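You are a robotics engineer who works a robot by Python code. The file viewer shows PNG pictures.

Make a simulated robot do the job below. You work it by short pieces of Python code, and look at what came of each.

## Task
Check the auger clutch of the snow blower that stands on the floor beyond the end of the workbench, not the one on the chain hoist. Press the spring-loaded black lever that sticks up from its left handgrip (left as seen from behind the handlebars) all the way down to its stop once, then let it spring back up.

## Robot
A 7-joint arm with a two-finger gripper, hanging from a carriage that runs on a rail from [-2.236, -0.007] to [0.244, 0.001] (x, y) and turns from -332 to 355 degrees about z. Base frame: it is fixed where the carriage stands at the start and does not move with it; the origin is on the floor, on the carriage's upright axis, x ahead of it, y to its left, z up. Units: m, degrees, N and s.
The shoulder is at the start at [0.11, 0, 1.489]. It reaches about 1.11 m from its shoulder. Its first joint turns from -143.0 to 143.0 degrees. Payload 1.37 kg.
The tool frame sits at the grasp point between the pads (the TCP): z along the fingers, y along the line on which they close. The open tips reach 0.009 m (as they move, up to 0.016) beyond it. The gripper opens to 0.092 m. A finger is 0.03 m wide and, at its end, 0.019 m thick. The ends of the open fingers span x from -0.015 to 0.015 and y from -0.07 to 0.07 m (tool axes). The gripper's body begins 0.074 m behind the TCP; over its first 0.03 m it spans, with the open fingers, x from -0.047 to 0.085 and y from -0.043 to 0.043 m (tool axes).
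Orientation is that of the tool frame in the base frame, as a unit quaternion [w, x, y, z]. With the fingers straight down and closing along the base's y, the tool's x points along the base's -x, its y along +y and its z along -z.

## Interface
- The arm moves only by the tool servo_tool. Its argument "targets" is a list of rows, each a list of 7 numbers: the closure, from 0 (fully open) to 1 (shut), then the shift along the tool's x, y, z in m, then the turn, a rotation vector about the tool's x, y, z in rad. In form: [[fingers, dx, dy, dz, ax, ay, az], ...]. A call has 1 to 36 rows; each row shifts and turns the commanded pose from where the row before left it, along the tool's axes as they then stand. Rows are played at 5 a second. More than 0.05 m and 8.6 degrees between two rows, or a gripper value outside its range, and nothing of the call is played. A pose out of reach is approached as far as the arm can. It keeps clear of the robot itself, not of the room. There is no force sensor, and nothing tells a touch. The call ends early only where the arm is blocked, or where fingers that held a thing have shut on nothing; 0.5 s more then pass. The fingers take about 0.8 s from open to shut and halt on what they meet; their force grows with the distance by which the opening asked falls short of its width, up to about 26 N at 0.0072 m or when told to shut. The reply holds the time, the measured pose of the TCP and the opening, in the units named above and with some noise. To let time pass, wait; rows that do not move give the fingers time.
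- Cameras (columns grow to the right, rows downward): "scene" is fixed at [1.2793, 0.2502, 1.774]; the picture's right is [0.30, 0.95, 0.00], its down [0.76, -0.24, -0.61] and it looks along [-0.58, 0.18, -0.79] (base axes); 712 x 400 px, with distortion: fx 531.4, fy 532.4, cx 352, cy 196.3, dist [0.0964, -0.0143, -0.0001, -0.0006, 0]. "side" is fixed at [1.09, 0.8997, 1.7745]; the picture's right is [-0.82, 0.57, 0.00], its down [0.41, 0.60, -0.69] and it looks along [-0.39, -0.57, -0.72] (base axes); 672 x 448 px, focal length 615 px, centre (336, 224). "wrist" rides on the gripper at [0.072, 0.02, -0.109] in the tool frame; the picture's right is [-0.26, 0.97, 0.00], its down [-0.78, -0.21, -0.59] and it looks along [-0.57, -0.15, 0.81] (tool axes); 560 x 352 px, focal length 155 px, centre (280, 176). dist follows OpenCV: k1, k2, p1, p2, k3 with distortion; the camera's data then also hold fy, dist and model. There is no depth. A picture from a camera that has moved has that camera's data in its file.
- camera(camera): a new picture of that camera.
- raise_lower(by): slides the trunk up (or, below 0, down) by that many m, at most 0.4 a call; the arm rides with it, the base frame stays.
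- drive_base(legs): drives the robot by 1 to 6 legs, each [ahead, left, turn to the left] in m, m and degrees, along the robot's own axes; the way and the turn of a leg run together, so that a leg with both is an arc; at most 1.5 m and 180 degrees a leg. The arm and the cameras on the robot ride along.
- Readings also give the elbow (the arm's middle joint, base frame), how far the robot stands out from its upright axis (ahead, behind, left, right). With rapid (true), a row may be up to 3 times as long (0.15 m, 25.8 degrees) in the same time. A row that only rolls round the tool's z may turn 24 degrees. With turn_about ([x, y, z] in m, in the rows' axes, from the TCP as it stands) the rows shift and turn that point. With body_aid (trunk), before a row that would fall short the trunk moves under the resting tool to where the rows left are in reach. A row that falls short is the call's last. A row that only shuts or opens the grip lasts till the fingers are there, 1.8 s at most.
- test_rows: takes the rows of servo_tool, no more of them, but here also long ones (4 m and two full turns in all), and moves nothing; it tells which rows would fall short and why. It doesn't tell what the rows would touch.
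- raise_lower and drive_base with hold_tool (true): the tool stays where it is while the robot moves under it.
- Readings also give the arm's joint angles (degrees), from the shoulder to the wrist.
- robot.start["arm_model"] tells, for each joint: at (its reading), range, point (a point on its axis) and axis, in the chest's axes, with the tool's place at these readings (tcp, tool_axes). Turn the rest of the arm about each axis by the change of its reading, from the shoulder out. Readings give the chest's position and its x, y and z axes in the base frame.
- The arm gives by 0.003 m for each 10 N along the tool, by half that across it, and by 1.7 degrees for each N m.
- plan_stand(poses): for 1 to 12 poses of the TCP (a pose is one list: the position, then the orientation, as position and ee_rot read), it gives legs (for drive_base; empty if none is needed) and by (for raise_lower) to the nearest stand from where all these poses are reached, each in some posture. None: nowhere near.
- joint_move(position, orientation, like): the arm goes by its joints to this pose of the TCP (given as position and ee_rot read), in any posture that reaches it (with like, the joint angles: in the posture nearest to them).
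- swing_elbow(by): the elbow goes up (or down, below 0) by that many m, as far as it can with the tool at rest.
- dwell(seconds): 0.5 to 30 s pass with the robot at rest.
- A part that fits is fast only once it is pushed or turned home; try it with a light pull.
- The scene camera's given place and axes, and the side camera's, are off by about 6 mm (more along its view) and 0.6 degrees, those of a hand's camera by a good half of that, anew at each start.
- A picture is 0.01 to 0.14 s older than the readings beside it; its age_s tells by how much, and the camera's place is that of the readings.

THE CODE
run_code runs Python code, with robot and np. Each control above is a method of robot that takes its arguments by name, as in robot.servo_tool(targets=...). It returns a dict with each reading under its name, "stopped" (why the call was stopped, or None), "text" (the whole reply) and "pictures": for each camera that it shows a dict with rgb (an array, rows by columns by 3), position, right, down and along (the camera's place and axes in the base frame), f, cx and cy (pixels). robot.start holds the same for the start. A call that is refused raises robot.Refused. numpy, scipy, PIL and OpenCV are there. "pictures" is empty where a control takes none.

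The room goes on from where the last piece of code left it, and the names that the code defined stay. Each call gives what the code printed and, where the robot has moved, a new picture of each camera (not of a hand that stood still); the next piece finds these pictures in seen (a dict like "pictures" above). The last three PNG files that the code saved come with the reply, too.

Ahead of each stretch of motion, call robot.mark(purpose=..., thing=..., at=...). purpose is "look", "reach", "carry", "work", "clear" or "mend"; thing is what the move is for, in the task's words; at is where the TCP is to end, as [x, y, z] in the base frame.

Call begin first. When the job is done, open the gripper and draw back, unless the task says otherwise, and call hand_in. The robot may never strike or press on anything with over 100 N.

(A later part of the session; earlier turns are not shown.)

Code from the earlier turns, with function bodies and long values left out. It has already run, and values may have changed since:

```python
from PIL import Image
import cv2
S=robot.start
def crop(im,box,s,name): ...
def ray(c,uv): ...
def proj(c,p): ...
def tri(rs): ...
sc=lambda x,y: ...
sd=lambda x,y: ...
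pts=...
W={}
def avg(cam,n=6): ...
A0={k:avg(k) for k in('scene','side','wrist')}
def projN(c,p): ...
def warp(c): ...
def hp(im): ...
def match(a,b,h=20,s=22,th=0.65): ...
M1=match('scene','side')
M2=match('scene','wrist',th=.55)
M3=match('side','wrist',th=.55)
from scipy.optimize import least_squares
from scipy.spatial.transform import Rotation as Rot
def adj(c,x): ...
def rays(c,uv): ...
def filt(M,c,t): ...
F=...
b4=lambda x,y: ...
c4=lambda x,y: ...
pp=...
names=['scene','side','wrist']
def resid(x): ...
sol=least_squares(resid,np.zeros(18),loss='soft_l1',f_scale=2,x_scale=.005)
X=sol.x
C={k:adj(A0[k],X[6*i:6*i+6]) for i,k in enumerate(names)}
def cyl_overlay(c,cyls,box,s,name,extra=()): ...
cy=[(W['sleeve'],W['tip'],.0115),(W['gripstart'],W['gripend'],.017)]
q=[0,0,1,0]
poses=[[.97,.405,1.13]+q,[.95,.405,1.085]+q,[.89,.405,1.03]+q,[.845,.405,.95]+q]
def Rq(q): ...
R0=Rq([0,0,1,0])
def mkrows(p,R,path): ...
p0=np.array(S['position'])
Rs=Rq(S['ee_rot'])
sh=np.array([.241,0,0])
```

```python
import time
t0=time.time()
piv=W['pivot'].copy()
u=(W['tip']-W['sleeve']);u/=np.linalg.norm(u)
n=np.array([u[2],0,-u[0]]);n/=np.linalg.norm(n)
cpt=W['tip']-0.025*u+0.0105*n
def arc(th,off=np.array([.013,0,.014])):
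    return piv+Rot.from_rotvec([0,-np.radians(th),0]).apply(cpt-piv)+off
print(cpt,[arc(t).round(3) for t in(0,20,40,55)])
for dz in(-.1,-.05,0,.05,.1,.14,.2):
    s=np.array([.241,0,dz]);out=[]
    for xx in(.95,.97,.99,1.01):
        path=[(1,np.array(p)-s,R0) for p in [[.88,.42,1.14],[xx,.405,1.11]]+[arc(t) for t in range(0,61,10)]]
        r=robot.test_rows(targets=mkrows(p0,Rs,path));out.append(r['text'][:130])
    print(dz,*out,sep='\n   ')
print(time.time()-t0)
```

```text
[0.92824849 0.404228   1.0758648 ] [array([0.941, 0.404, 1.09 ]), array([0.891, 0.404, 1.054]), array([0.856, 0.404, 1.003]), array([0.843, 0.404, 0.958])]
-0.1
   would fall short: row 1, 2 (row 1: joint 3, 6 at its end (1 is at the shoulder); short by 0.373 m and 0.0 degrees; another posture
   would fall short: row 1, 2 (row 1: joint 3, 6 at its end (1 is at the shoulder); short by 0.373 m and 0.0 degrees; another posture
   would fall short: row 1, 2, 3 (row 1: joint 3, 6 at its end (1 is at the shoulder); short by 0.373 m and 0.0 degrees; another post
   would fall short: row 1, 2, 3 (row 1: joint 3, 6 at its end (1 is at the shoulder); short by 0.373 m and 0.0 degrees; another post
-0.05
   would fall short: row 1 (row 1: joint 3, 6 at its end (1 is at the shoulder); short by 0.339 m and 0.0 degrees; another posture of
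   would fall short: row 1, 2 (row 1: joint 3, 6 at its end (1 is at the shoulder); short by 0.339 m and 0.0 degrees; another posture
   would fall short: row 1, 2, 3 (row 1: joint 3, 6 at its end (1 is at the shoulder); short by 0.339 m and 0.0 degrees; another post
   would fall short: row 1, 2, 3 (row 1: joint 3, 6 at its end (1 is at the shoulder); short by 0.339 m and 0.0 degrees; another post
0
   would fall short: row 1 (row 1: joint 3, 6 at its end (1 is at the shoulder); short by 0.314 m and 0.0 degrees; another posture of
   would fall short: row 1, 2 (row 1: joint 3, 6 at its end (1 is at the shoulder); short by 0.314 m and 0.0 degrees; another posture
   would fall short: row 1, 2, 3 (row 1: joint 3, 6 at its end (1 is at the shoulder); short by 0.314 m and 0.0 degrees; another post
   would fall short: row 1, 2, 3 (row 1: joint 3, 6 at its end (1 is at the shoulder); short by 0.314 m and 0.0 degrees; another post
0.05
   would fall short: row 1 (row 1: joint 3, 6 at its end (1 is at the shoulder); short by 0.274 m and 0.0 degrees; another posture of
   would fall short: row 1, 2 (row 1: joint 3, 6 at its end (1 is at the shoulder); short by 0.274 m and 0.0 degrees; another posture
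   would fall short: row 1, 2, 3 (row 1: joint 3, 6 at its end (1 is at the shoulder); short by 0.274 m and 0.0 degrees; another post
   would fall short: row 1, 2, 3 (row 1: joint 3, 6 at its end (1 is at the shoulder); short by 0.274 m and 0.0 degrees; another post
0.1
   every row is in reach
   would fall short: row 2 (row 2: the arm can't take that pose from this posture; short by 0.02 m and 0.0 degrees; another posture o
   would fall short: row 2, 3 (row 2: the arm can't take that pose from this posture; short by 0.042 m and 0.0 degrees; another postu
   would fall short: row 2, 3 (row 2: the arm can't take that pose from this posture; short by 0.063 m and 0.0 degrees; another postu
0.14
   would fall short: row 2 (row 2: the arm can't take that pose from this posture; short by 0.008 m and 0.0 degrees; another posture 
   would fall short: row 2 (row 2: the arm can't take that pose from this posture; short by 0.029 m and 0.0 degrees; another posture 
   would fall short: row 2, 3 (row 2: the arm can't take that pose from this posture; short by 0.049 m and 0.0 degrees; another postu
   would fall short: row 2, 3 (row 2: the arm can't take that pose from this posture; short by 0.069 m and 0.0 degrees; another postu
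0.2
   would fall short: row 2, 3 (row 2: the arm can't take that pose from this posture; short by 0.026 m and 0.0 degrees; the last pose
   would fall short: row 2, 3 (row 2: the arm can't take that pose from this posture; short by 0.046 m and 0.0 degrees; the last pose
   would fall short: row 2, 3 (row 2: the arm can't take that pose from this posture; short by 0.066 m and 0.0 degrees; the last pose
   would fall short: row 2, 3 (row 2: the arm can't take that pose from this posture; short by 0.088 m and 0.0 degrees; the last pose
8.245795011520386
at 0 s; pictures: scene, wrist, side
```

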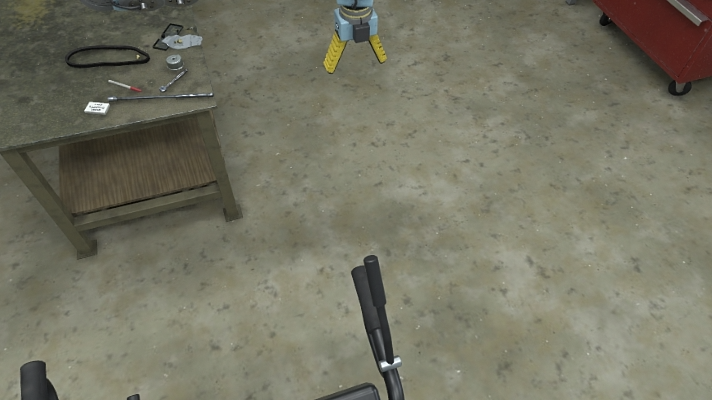

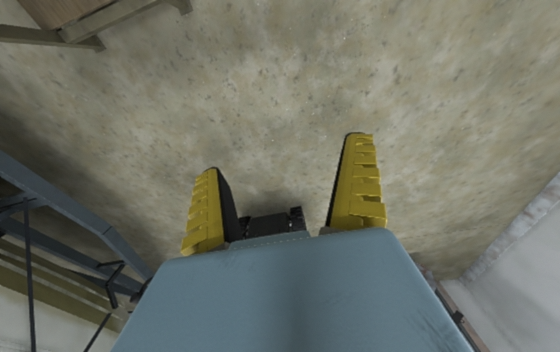

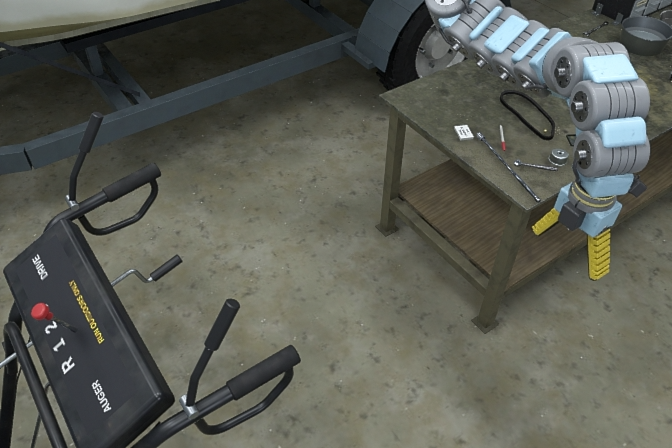

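```python
def RL(l): return Rot.from_rotvec([0,-np.radians(l),0])*R0   # fingers lean to +x
print(RL(10).apply([0,0,1]))
E=np.array([.013,0,.014])  # pressing edge of the shut tips, tool frame
def edge(th): return piv+Rot.from_rotvec([0,-np.radians(th),0]).apply(cpt-piv)
def tcp(th,l): return edge(th)-RL(l).apply(E)
for l in(8,12,16):
  for dz in(0,.05,.1,.14):
    s=np.array([.241,0,dz]);out=[]
    for ex in(0,.02):
        path=[(1,np.array(p)-s,RL(l)) for p in [[.89,.43,1.14],tcp(-8,l)+[ex,0,0]]+[tcp(t,l) for t in range(0,61,10)]]
        r=robot.test_rows(targets=mkrows(p0,Rs,path));out.append(r['text'][:110])
    print(l,dz,*out,sep='\n   ')
print(tcp(-8,12))
```

```text
[ 0.17364818  0.         -0.98480775]
8
   0
   would fall short: row 1 (row 1: joint 3, 6 at its end (1 is at the shoulder); short by 0.305 m and 7.0 degrees
   would fall short: row 1 (row 1: joint 3, 6 at its end (1 is at the shoulder); short by 0.305 m and 7.0 degrees
8
   0.05
   every row is in reach
   every row is in reach
8
   0.1
   every row is in reach
   every row is in reach
8
   0.14
   every row is in reach
   would fall short: row 2 (row 2: the arm can't take that pose from this posture; short by 0.006 m and 0.0 degre
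12
   0
   would fall short: row 1 (row 1: joint 3, 6 at its end (1 is at the shoulder); short by 0.313 m and 11.0 degree
   would fall short: row 1 (row 1: joint 3, 6 at its end (1 is at the shoulder); short by 0.313 m and 11.0 degree
12
   0.05
   would fall short: row 1 (row 1: joint 3, 6 at its end (1 is at the shoulder); short by 0.255 m and 9.0 degrees
   would fall short: row 1 (row 1: joint 3, 6 at its end (1 is at the shoulder); short by 0.255 m and 9.0 degrees
12
   0.1
   every row is in reach
   every row is in reach
12
   0.14
   every row is in reach
   every row is in reach
16
   0
   would fall short: row 1 (row 1: joint 3, 6 at its end (1 is at the shoulder); short by 0.315 m and 15.0 degree
   would fall short: row 1 (row 1: joint 3, 6 at its end (1 is at the shoulder); short by 0.315 m and 15.0 degree
16
   0.05
   would fall short: row 1 (row 1: joint 3, 6 at its end (1 is at the shoulder); short by 0.255 m and 12.0 degree
   would fall short: row 1 (row 1: joint 3, 6 at its end (1 is at the shoulder); short by 0.255 m and 12.0 degree
16
   0.1
   every row is in reach
   every row is in reach
16
   0.14
   every row is in reach
   every row is in reach
[0.9611501  0.404228   1.10142876]
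at 0 s; pictures: scene, wrist, side
```

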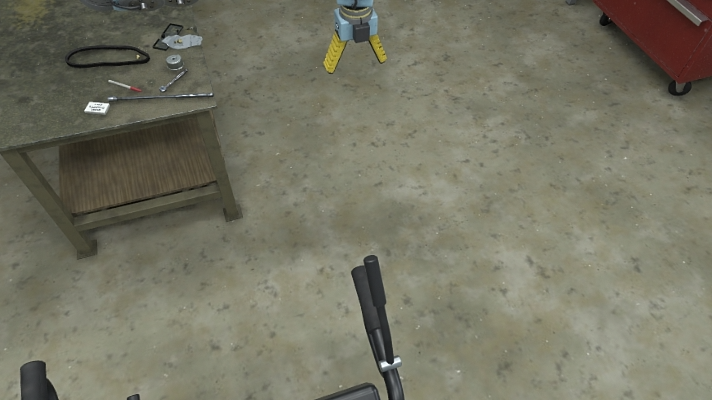

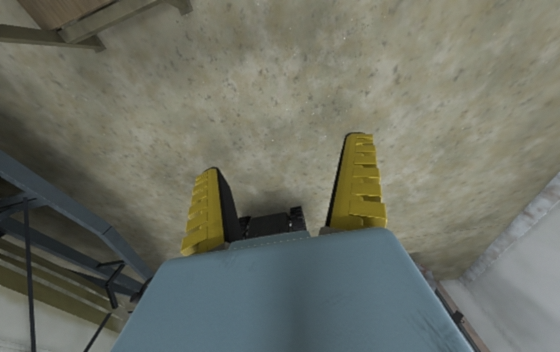

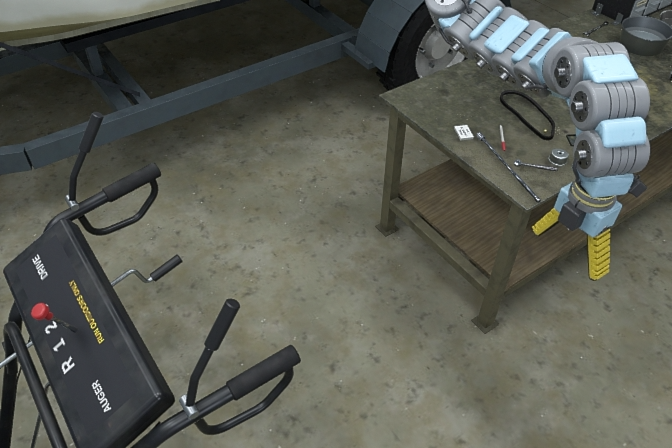

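```python
from scipy.spatial.transform import Slerp
L=10
def approach(pa,Ra,N=14):
    pe=tcp(-8,L)
    c1=pa+(pe-pa)*[.5,.3,0]+[0,0,0.005];c2=np.array([pe[0]-.005,pe[1]+.005,1.155])
    sl=Slerp([0,1],Rot.concatenate([Ra,RL(L)]));out=[]
    for i in range(1,N+1):
        t=i/N;t=t*t*(2-t)*.6+.4*(3*t*t-2*t**3)
        p=(1-t)**3*pa+3*(1-t)**2*t*c1+3*(1-t)*t*t*c2+t**3*pe
        out.append((min(1,i/4),p,sl(min(1,t*1.3))))
    return out
s=np.array([.241,0,.13])
pa=approach(p0+s,Rs,16)
for g,p,R in pa:print(g,p.round(3))
rows=mkrows(p0+s,Rs,pa+[(1,tcp(t,L),RL(L)) for t in range(0,61,5)])
print(max(np.linalg.norm(r[1:4]) for r in rows))
tx=robot.test_rows(targets=rows)['text'];print(tx)
def show(r): print({k:r[k] for k in r if k not in('pictures','text','chest axes')})
if tx.startswith('every'):
    robot.mark(purpose='reach',thing='auger clutch lever on the left handgrip',at=tcp(-8,L).round(4).tolist())
    r=robot.raise_lower(by=.13);show(r)
    r=robot.drive_base(legs=[[.24,0.0008,0]]);show(r)
```

```text
0.25 [0.609 0.555 1.131]
0.5 [0.623 0.551 1.131]
0.75 [0.645 0.545 1.132]
1 [0.673 0.536 1.133]
1 [0.706 0.525 1.134]
1 [0.742 0.511 1.136]
1 [0.78  0.496 1.137]
1 [0.817 0.479 1.138]
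1 [0.852 0.463 1.138]
1 [0.884 0.447 1.136]
1 [0.91  0.434 1.133]
1 [0.931 0.422 1.128]
1 [0.946 0.414 1.122]
1 [0.955 0.408 1.115]
1 [0.96  0.405 1.108]
1 [0.962 0.404 1.101]
0.04086036635969104
every row is in reach
{'stopped': None, 'time_s': 2.1, 'position': [0.3631, 0.5566, 1.1296], 'ee_rot': [0.001, 0.001, 1.0, 0.0], 'finger_gap': 0.0917, 'joint angles': [-19.0, 17.2, -36.2, 11.8, -41.3, -38.9, 65.5], 'elbow': [0.2682, 0.3517, 1.3497], 'trunk travel left (down, up)': [-0.451, 0.13], 'robot x, y, heading': [0.0004, -0.0015, 0.1], 'stands out': [0.425, 0.14, 0.628, 0.1], 'chest position': [0.0006, -0.0003, 1.5352]}
{'stopped': None, 'time_s': 4.0, 'position': [0.597, 0.5596, 1.1301], 'ee_rot': [0.0, -0.003, 1.0, 0.0], 'finger_gap': 0.0917, 'joint angles': [-19.0, 17.3, -36.2, 11.8, -41.3, -38.9, 65.4], 'elbow': [0.5051, 0.3536, 1.3517], 'trunk travel left (down, up)': [-0.451, 0.13], 'robot x, y, heading': [0.2394, -0.0013, 0.6], 'stands out': [0.425, 0.14, 0.628, 0.1], 'chest position': [0.2366, 0.0001, 1.5345]}
at 4 s; pictures: scene, wrist, side
```

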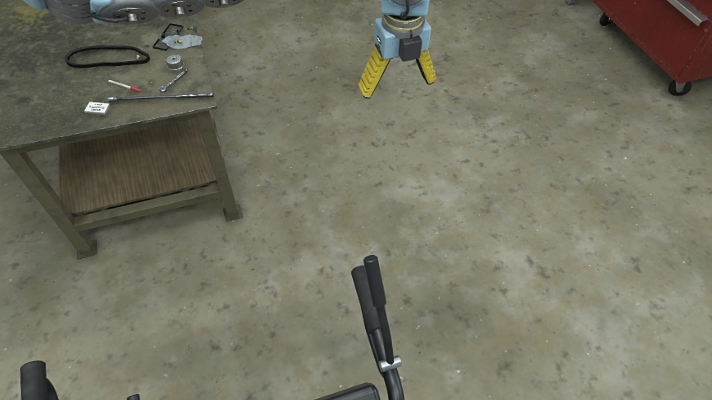

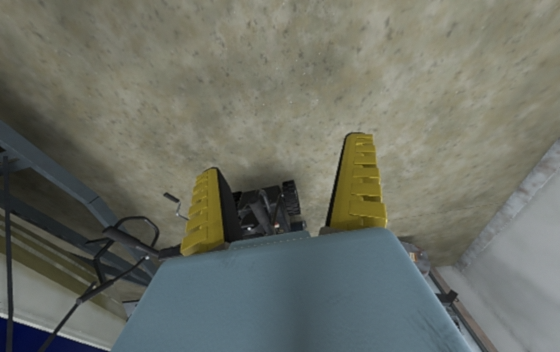

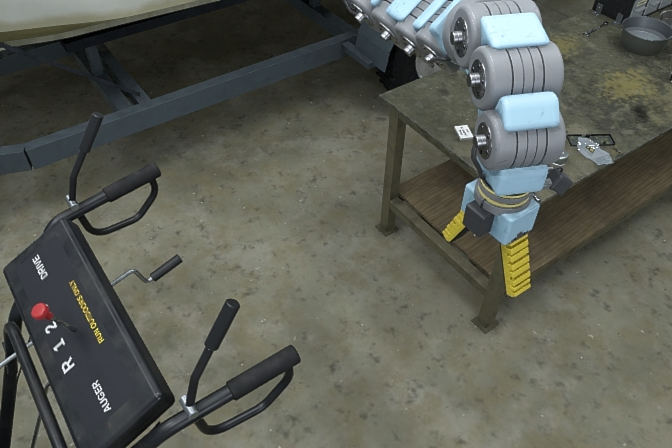

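```python
def cal(k,pics): return adj(pics[k],X[6*names.index(k):6*names.index(k)+6])
def tp(r,v): return np.array(r['position'])+Rq(r['ee_rot']).apply(v)
ex=[tp(r,[a,b,.009]) for a in(-.015,.015) for b in(-.07,-.052,.052,.07)]
cyl_overlay(cal('scene',seen),[],(340,20,460,110),8,'a.png',ex)
cyl_overlay(cal('side',seen),[],(420,170,570,310),7,'b.png',ex)
```

```text
at 4 s; pictures: a.png, b.png
```

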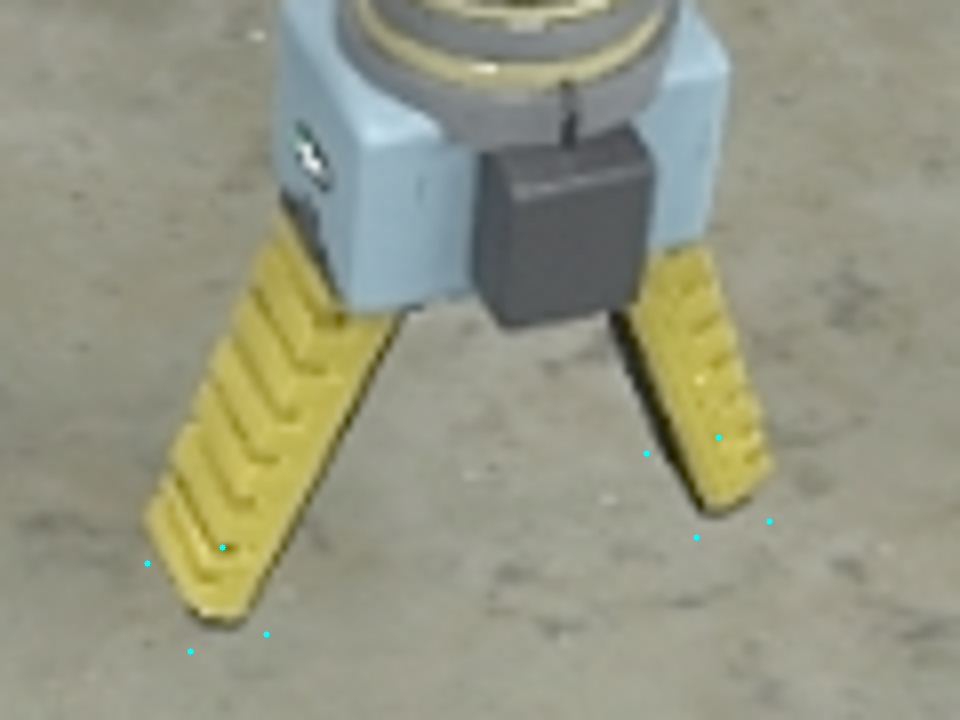

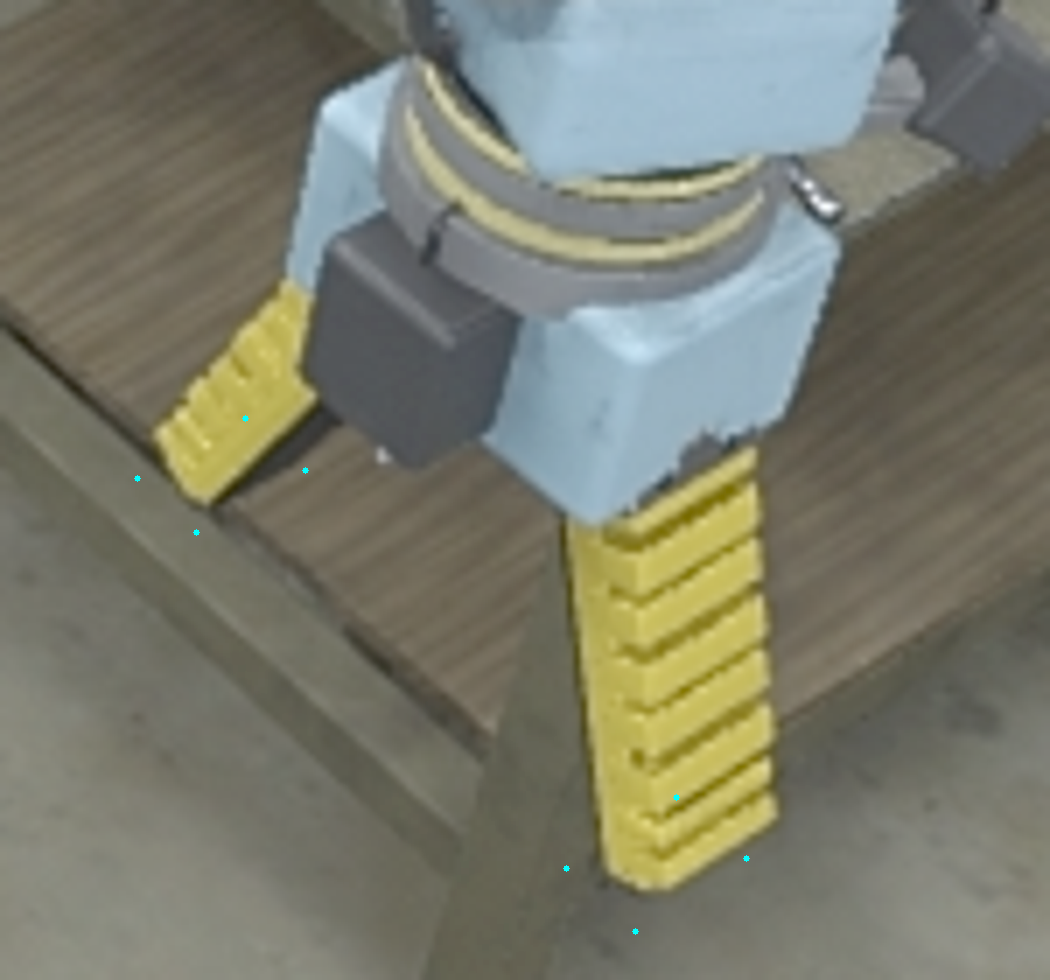

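```python
def approach(pa,Ra,N=14):
    pe=tcp(-8,L)
    c1=pa+(pe-pa)*[.5,.3,0]+[0,0,0.005];c2=np.array([pe[0],pe[1]+.005,1.165])
    sl=Slerp([0,1],Rot.concatenate([Ra,RL(L)]));out=[]
    for i in range(1,N+1):
        t=i/N;t=t*t*(2-t)*.6+.4*(3*t*t-2*t**3)
        p=(1-t)**3*pa+3*(1-t)**2*t*c1+3*(1-t)*t*t*c2+t**3*pe
        out.append((min(1,i/5),p,sl(min(1,t*1.3))))
    return out
pc=np.array(r['position']);Rc=Rq(r['ee_rot'])
pa=approach(pc,Rc,15)
rows=mkrows(pc,Rc,pa+[(1,tcp(t,L),RL(L)) for t in range(0,61,5)])
tx=robot.test_rows(targets=rows)['text'];print(tx)
if tx.startswith('every'):
    r=robot.servo_tool(targets=rows[:15]);show(r);print(pa[-1][1])
    pc,Rc=pa[-1][1],pa[-1][2]
    A1={k:avg(k,4) for k in names}
    ex=[tp(r,[a,b,.014]) for a in(-.013,.013) for b in(-.015,0,.015)]
    cy=[(W['sleeve'],W['tip'],.0105),(W['gripstart'],W['gripend'],.016)]
    cyl_overlay(cal('scene',A1),cy,(300,220,460,400),5,'a.png',ex)
    cyl_overlay(cal('side',A1),cy,(120,240,320,448),5,'b.png',ex)
    cyl_overlay(cal('wrist',A1),cy,(160,40,380,260),5,'c.png',ex+[piv])
```

```text
every row is in reach
{'stopped': None, 'time_s': 7.4, 'position': [0.9624, 0.4054, 1.1005], 'ee_rot': [0.084, -0.002, 0.996, 0.0], 'finger_gap': 0.0, 'joint angles': [-11.5, 27.4, -16.1, 1.8, -10.9, -27.8, 44.1], 'elbow': [0.7552, 0.2536, 1.3951], "joints allow a turn about the tool's z of": [140.0, -210.0], 'trunk travel left (down, up)': [-0.451, 0.13], 'robot x, y, heading': [0.2397, -0.0018, -0.0], 'stands out': [0.76, 0.14, 0.467, 0.1], 'chest position': [0.2381, 0.0013, 1.5341]}
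[0.96171637 0.404228   1.10107658]
at 7 s; pictures: scene, wrist, side, a.png, b.png, c.png
```

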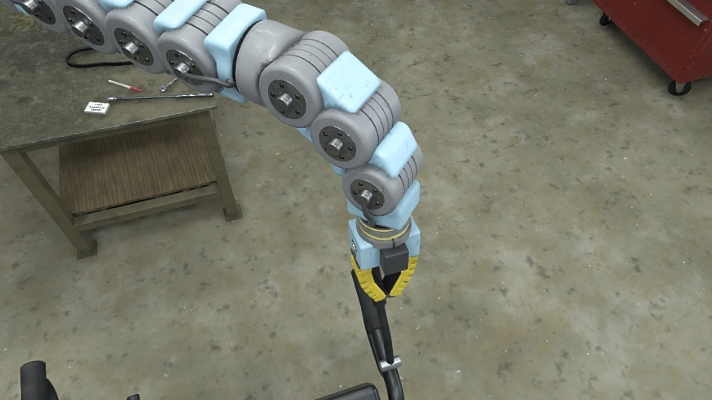

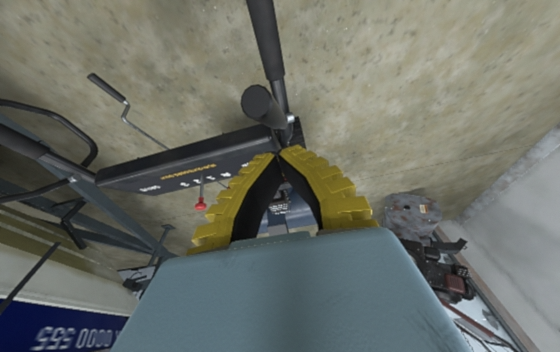

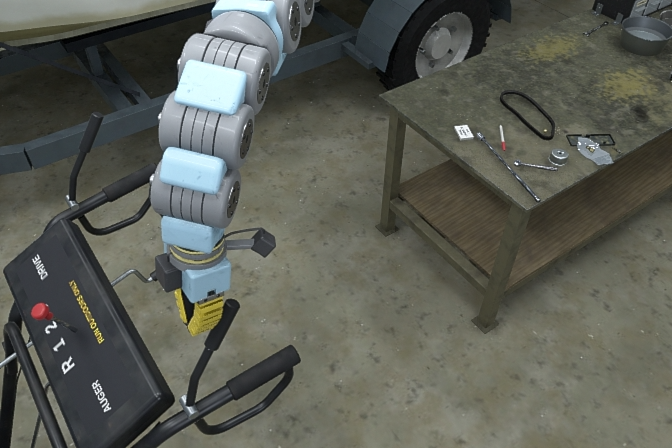

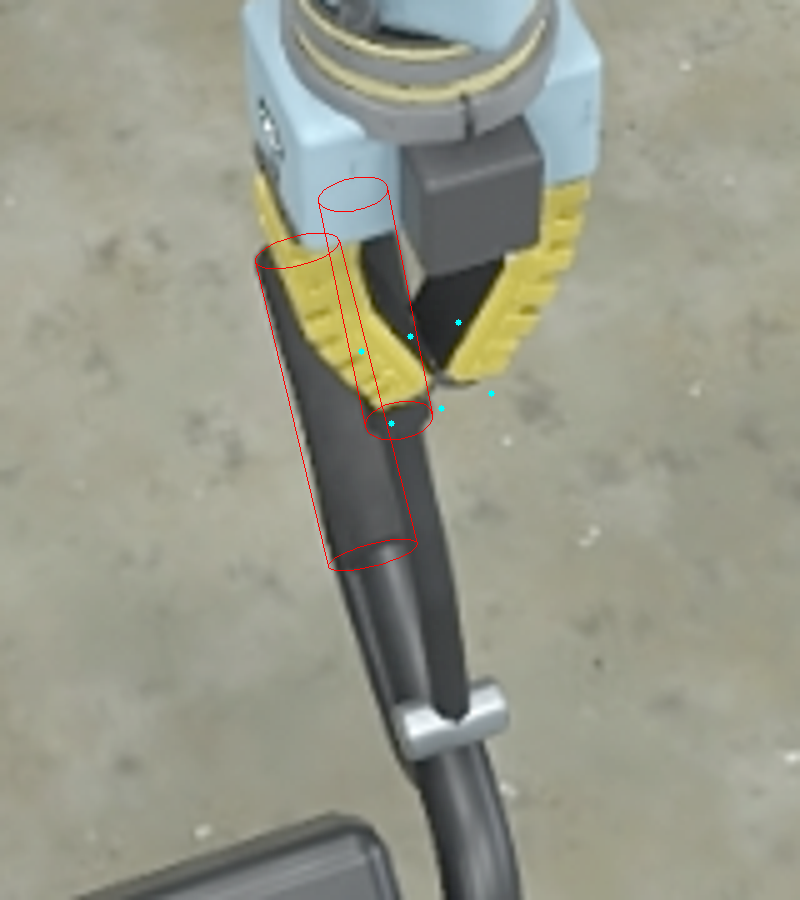

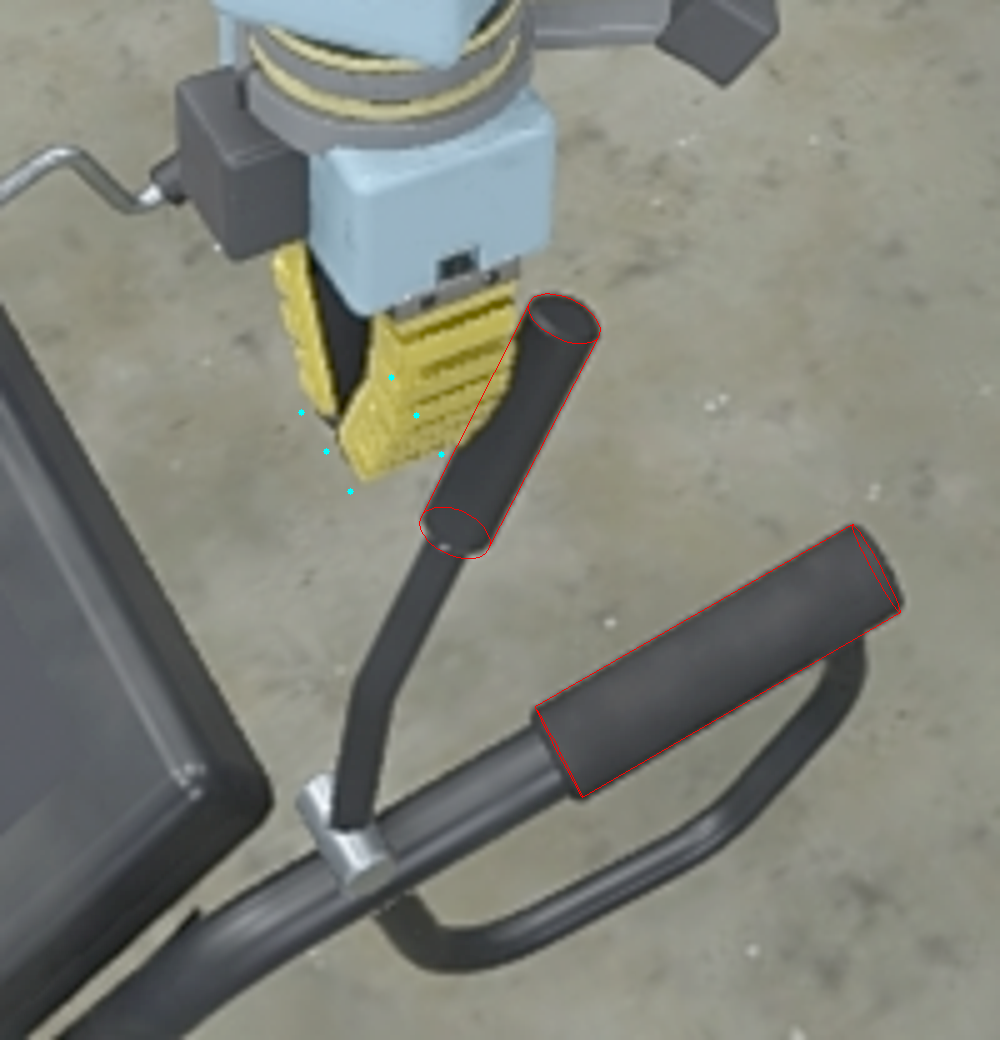

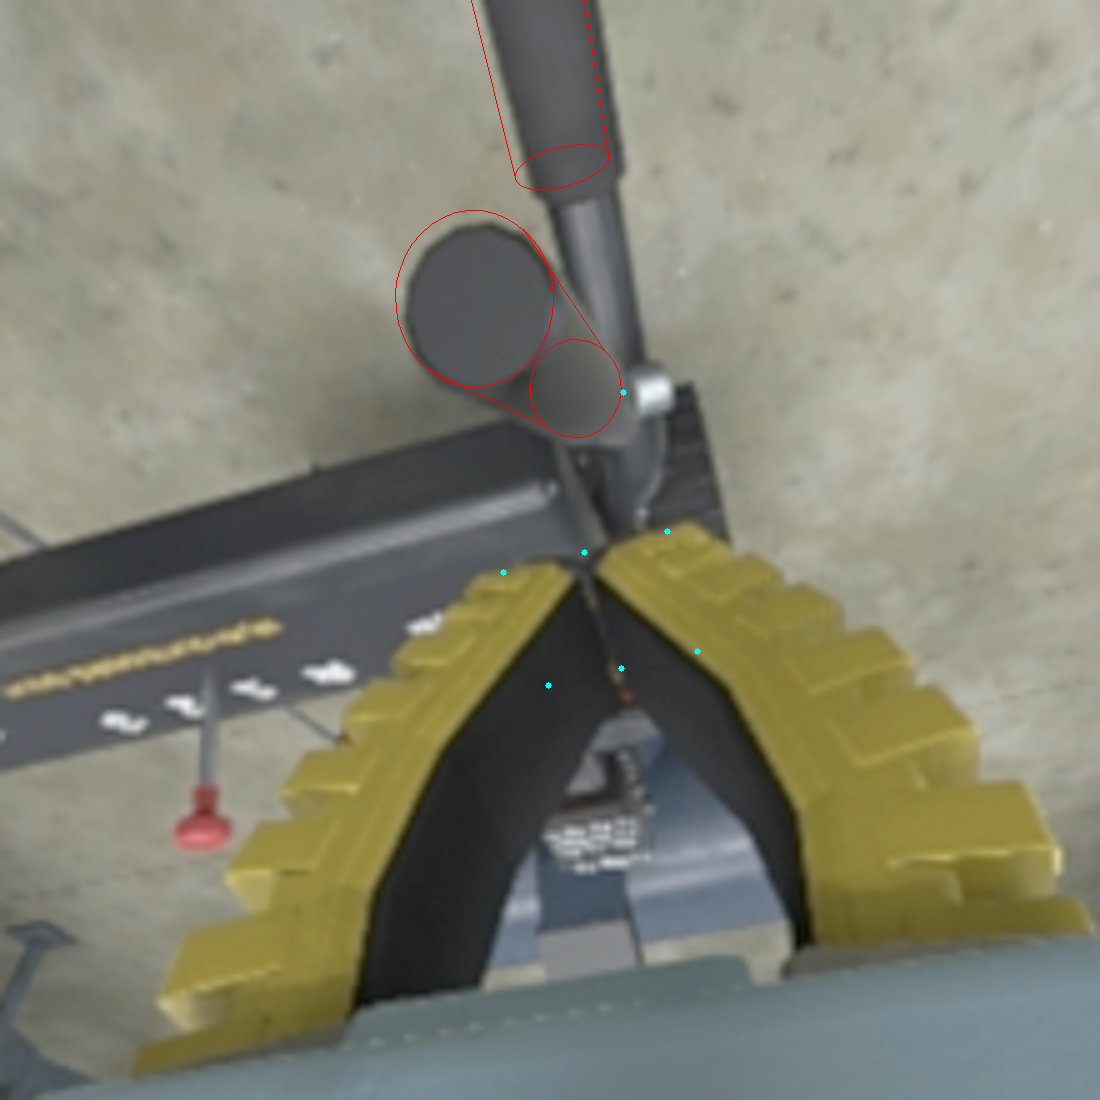

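```python
E=np.array([.015,0,.010])
lean=lambda th: float(np.interp(th,[0,40],[10,0]))
def go(ths,test=True):
    global pc,Rc,r
    path=[(1,tcp(t,lean(t)),RL(lean(t))) for t in ths]
    rows=mkrows(pc,Rc,path)
    tx=robot.test_rows(targets=rows)['text'];print(tx)
    assert tx.startswith('every')
    r=robot.servo_tool(targets=rows);show(r)
    pc,Rc=path[-1][1],path[-1][2]
    print('cmd',pc.round(4),'err',(np.array(r['position'])-pc).round(4),np.degrees((Rq(r['ee_rot'])*Rc.inv()).as_rotvec()).round(2))
def rotp(p,th): return piv+Rot.from_rotvec([0,-np.radians(th),0]).apply(p-piv)
def look(th):
    A={k:avg(k,4) for k in names}
    ex=[tp(r,[a,b,.010]) for a in(-.015,.015) for b in(-.015,0,.015)]
    cy=[(rotp(W['sleeve'],th),rotp(W['tip'],th),.0105),(W['gripstart'],W['gripend'],.016)]
    cyl_overlay(cal('scene',A),cy,(300,220,460,400),5,'a.png',ex+[piv])
    cyl_overlay(cal('side',A),cy,(160,270,340,448),6,'b.png',ex+[piv,rotp(W['bend'],th)])
    cyl_overlay(cal('wrist',A),cy,(160,20,380,240),4,'c.png',ex+[piv])
    return A
print(robot.test_rows(targets=mkrows(pc,Rc,[(1,tcp(t,lean(t)),RL(lean(t))) for t in list(range(0,61,5))+list(range(55,-11,-5))]))['text'])
robot.mark(purpose='work',thing='auger clutch lever on the left handgrip',at=tcp(50,0).round(4).tolist())
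go([-5,-1.5,2,6,10.5,15,20,25,30,34.5,38.5,42])
A2=look(42)
```

```text
every row is in reach
every row is in reach
{'stopped': None, 'time_s': 10.2, 'position': [0.8572, 0.4042, 0.9939], 'ee_rot': [0.003, 0.002, 1.0, 0.001], 'finger_gap': 0.0, 'joint angles': [-1.5, 22.4, -23.7, 2.5, -16.7, -28.0, 48.8], 'elbow': [0.7114, 0.2406, 1.3167], "joints allow a turn about the tool's z of": [130.0, -220.0], 'trunk travel left (down, up)': [-0.451, 0.13], 'robot x, y, heading': [0.2397, -0.0018, -0.0], 'stands out': [0.689, 0.14, 0.467, 0.1], 'chest position': [0.2385, 0.0014, 1.5337]}
cmd [0.8556 0.4042 0.993 ] err [ 0.0016 -0.      0.0009] [ 0.11 -0.34 -0.23]
at 10 s; pictures: scene, wrist, side, a.png, b.png, c.png
```

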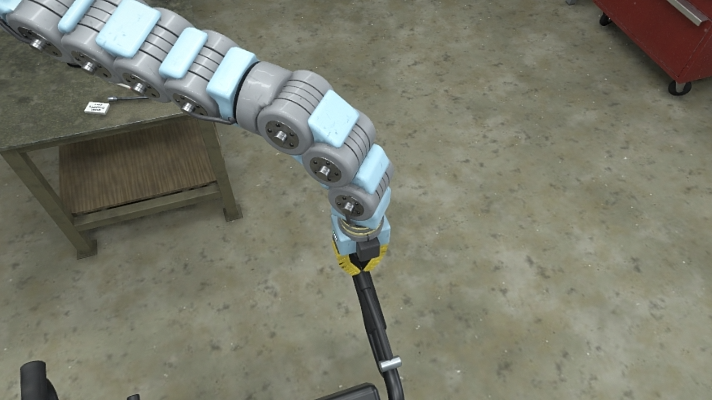

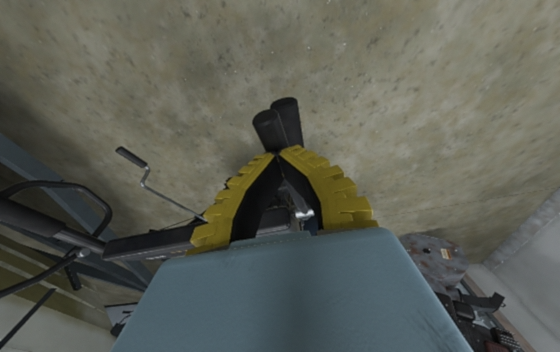

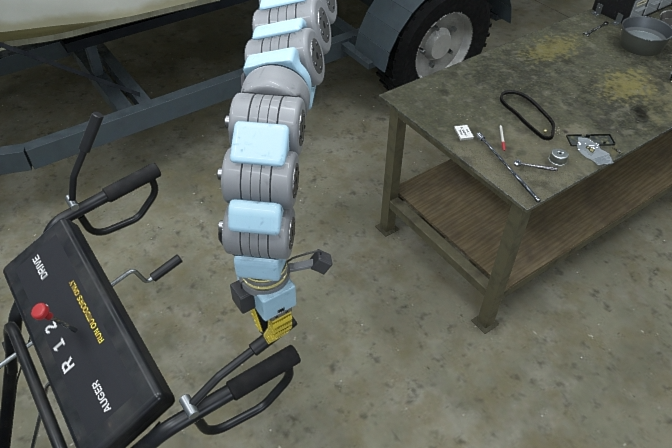

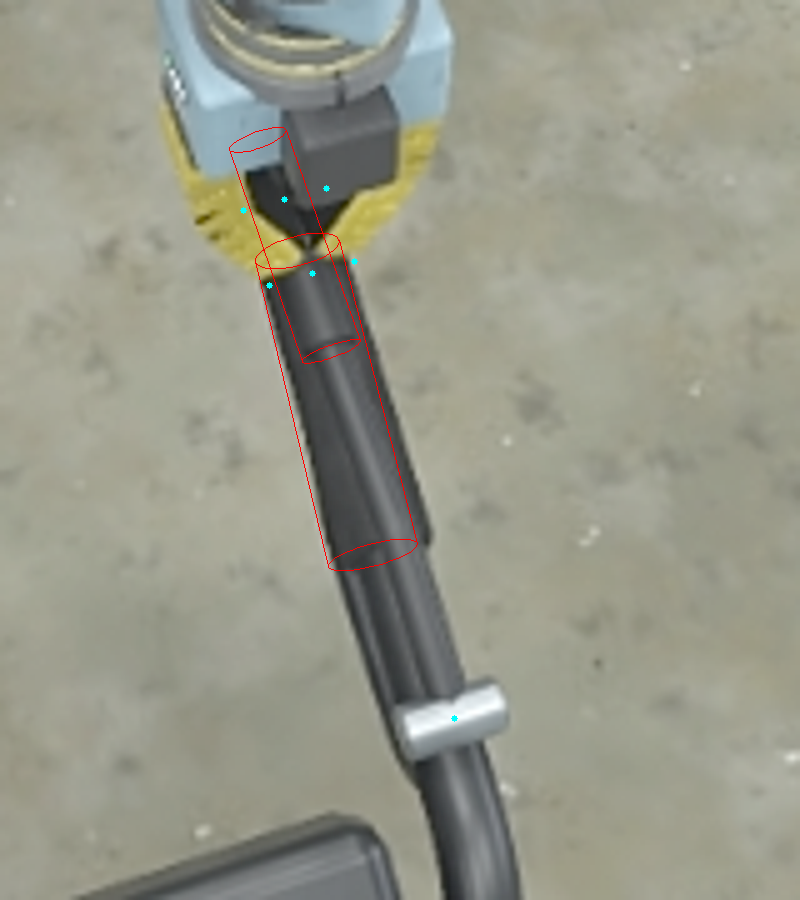

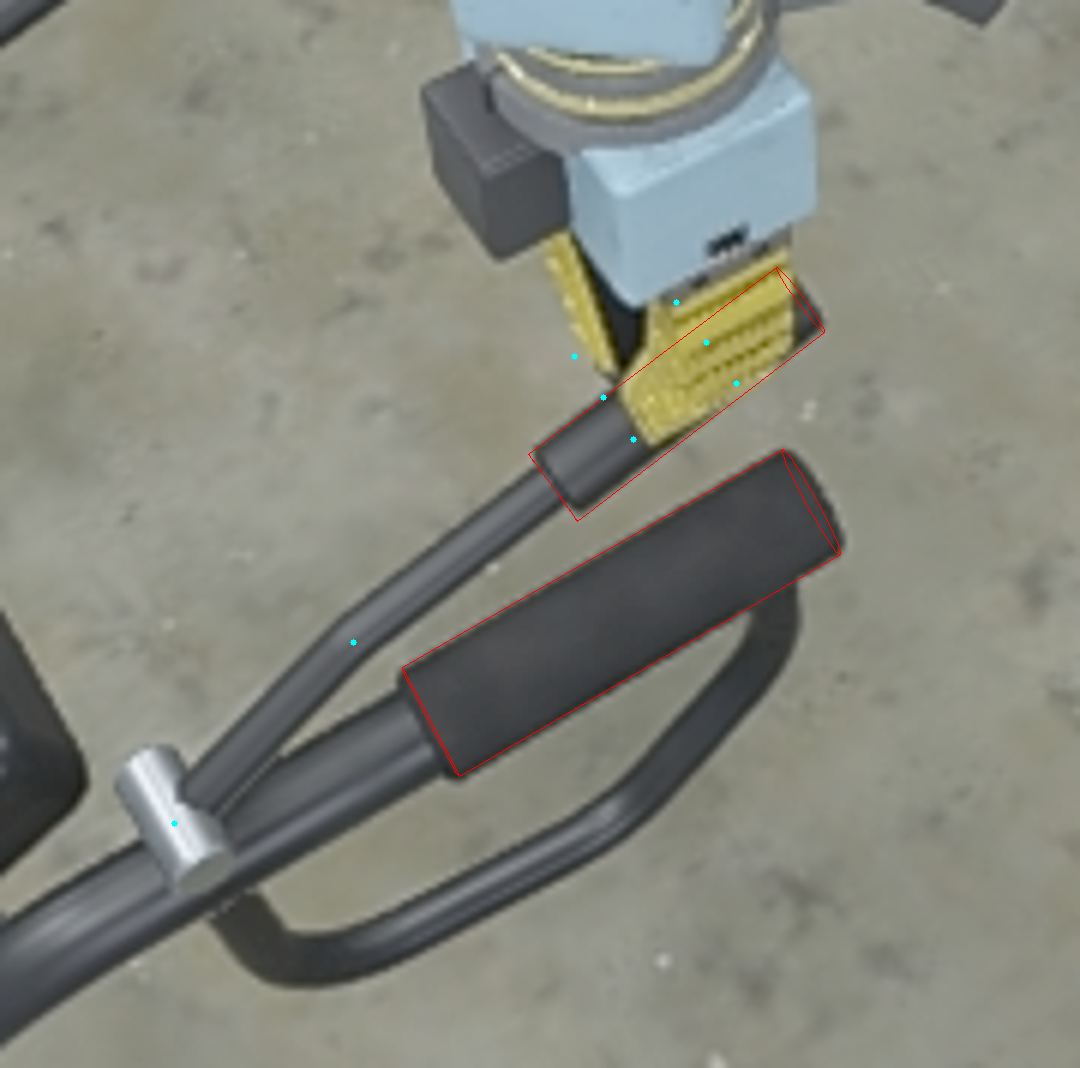

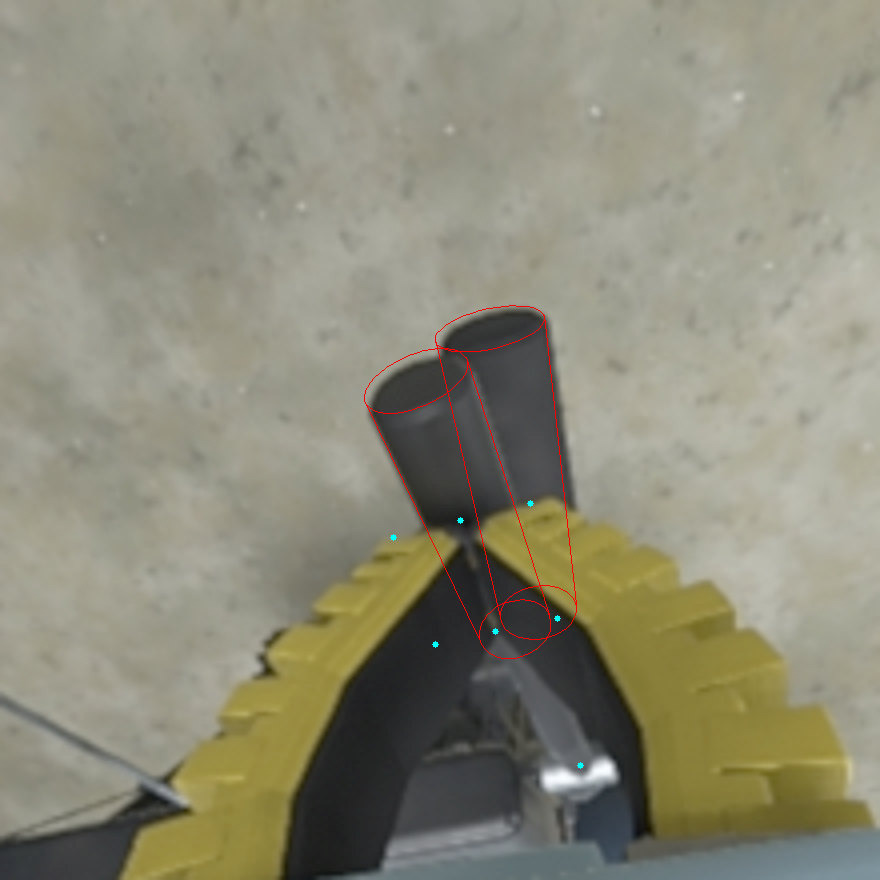

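```python
from scipy.ndimage import map_coordinates
def lev_edge(c):
    g=cv2.cvtColor(c['rgb'],cv2.COLOR_RGB2GRAY).astype(float);out=[]
    ths=np.arange(-15,70,.05)
    for f in(.15,.3,.45,.6,.75):
        p=W['bend']*(1-f)+W['sleeve']*f
        Pp=piv+Rot.from_rotvec(np.outer(-np.radians(ths),[0,1,0])).apply(p-piv)
        uv=projN(C['side'],Pp);v=map_coordinates(g,[uv[:,1],uv[:,0]],order=1)
        out.append(ths[np.argmax(v<85)])
    return np.array(out)
e0=lev_edge(A0['side']);print(e0,lev_edge(A2['side'])-e0)
prev=42
for th in(47,51,54,57):
    go([(prev+th)/2,th]);prev=th
    a=lev_edge(r['pictures']['side'] if 'side' in r['pictures'] else robot.camera(camera='side')['pictures']['side'])-e0
    dz=r['position'][2]-pc[2]
    print('>>',th,a.round(1),dz)
    if dz>.003 or th-np.median(a)>1.8: break
A3=look(np.median(a))
```

```text
[-7.9  -6.85 -6.1  -5.6  -4.95] [38.25 38.55 38.8  38.9  39.05]
every row is in reach
{'stopped': None, 'time_s': 11.0, 'position': [0.8569, 0.4044, 0.9902], 'ee_rot': [-0.002, 0.0, 1.0, 0.001], 'finger_gap': 0.0001, 'joint angles': [-2.3, 22.3, -23.0, 2.5, -16.1, -28.0, 48.3], 'elbow': [0.7154, 0.2393, 1.3147], "joints allow a turn about the tool's z of": [130.0, -220.0], 'trunk travel left (down, up)': [-0.451, 0.13], 'robot x, y, heading': [0.2397, -0.0018, -0.0], 'stands out': [0.691, 0.139, 0.467, 0.1], 'chest position': [0.24, 0.0017, 1.5348]}
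cmd [0.8503 0.4042 0.9784] err [0.0066 0.0002 0.0118] [0.11 0.23 0.  ]
>> 47 [38.7 38.7 38.8 39.2 39.2] 0.0117789637314053
at 11 s; pictures: scene, wrist, side, a.png, b.png, c.png
```

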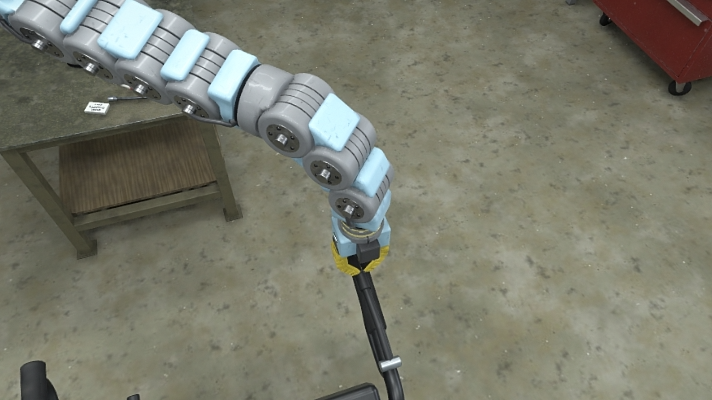

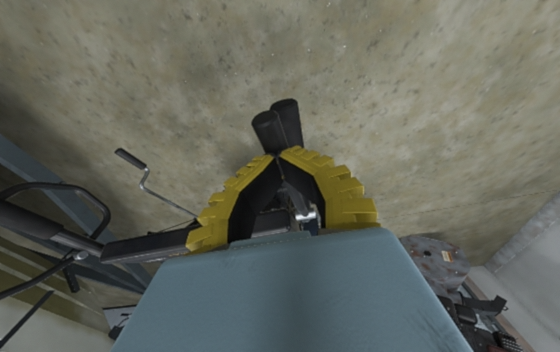

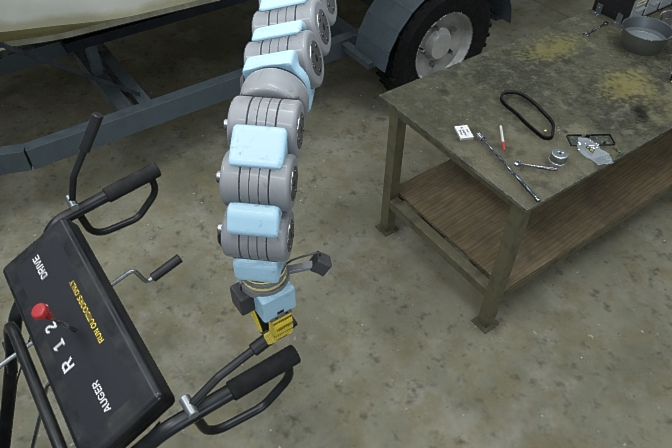

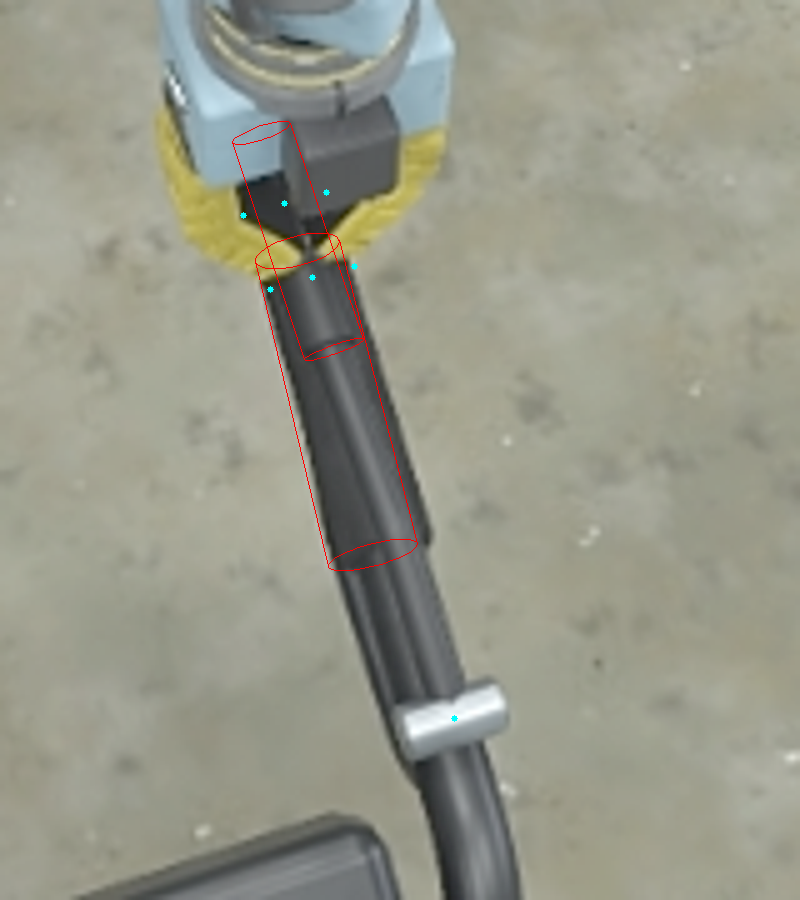

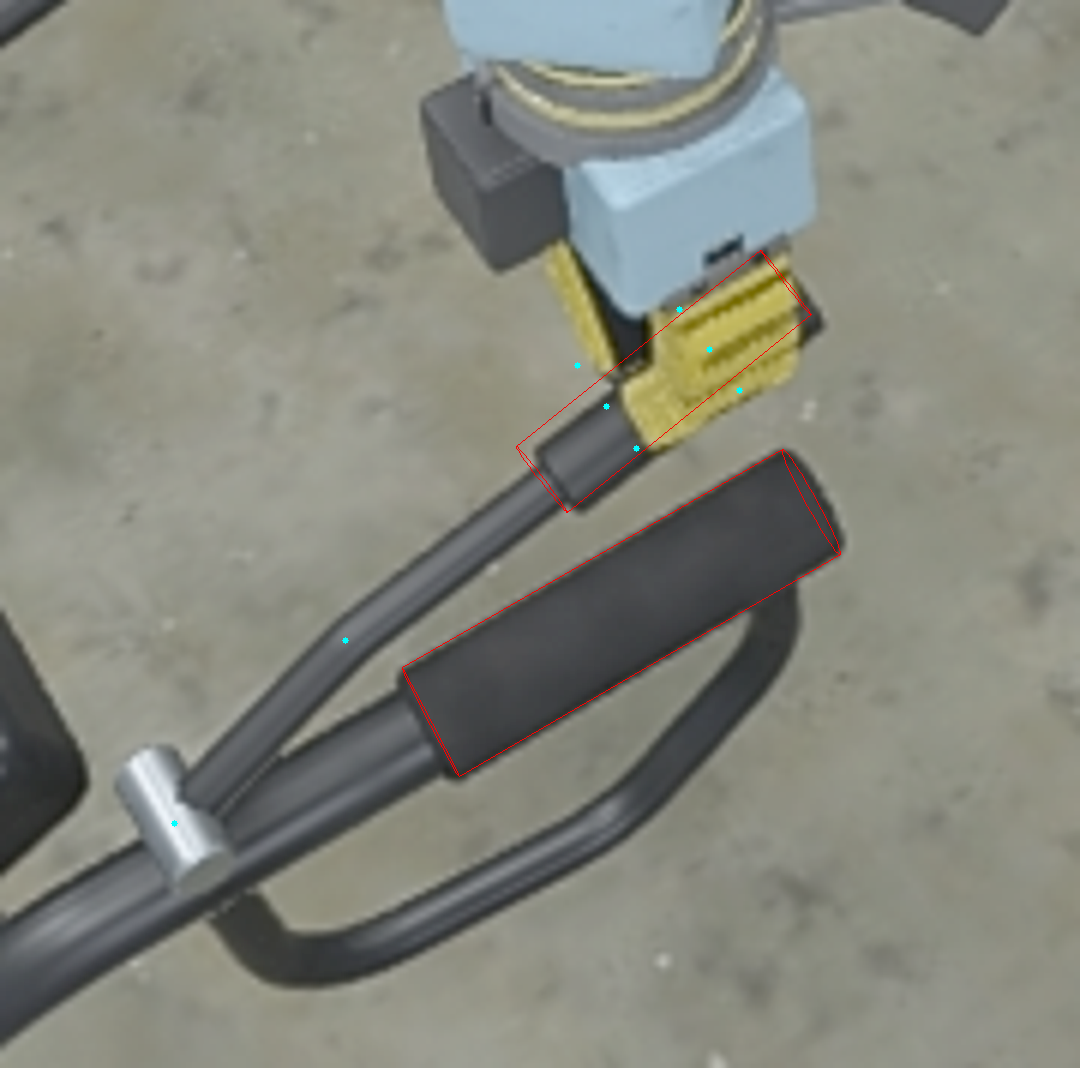

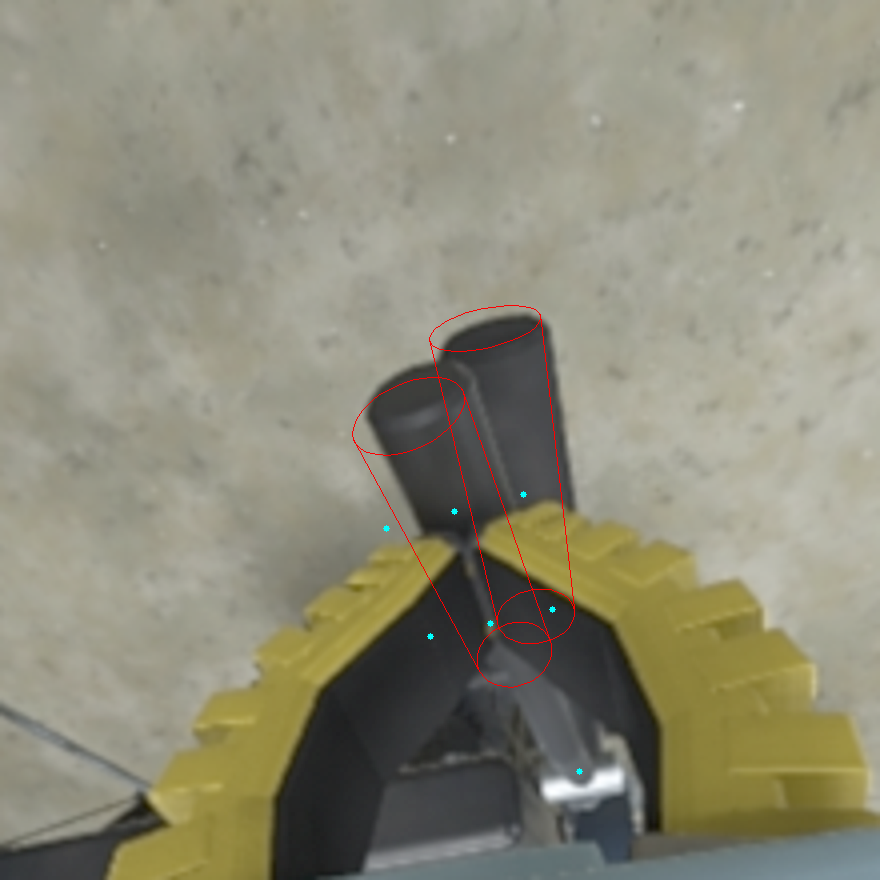

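```python
path=[(1,tcp(t,lean(t)),RL(lean(t))) for t in(43,37,29,20,11,3,-4)]
path+=[(1,np.array([.962,.404,1.112]),RL(10)),(.75,np.array([.963,.404,1.14]),RL(10)),(.45,np.array([.957,.404,1.168]),RL(10)),(.15,np.array([.948,.404,1.192]),RL(10)),(0,np.array([.942,.404,1.205]),RL(10)),(0,np.array([.94,.404,1.21]),RL(10))]
rows=mkrows(pc,Rc,path)
tx=robot.test_rows(targets=rows)['text'];print(tx)
if tx.startswith('every'):
    robot.mark(purpose='clear',thing='auger clutch lever on the left handgrip',at=path[-1][1].tolist())
    r=robot.servo_tool(targets=rows);show(r);pc,Rc=path[-1][1:]
    A4=look(0);print(lev_edge(A4['side'])-e0)
```

```text
every row is in reach
{'stopped': None, 'time_s': 14.0, 'position': [0.9404, 0.4062, 1.2103], 'ee_rot': [0.089, 0.0, 0.996, 0.001], 'finger_gap': 0.0916, 'joint angles': [2.0, 30.2, -26.0, 3.1, -7.3, -32.0, 49.2], 'elbow': [0.7427, 0.2336, 1.4679], "joints allow a turn about the tool's z of": [130.0, -220.0], 'trunk travel left (down, up)': [-0.451, 0.13], 'robot x, y, heading': [0.2397, -0.0018, -0.0], 'stands out': [0.737, 0.14, 0.472, 0.1], 'chest position': [0.2367, 0.001, 1.5333]}
[0. 0. 0. 0. 0.]
at 14 s; pictures: scene, wrist, side, a.png, b.png, c.png
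```

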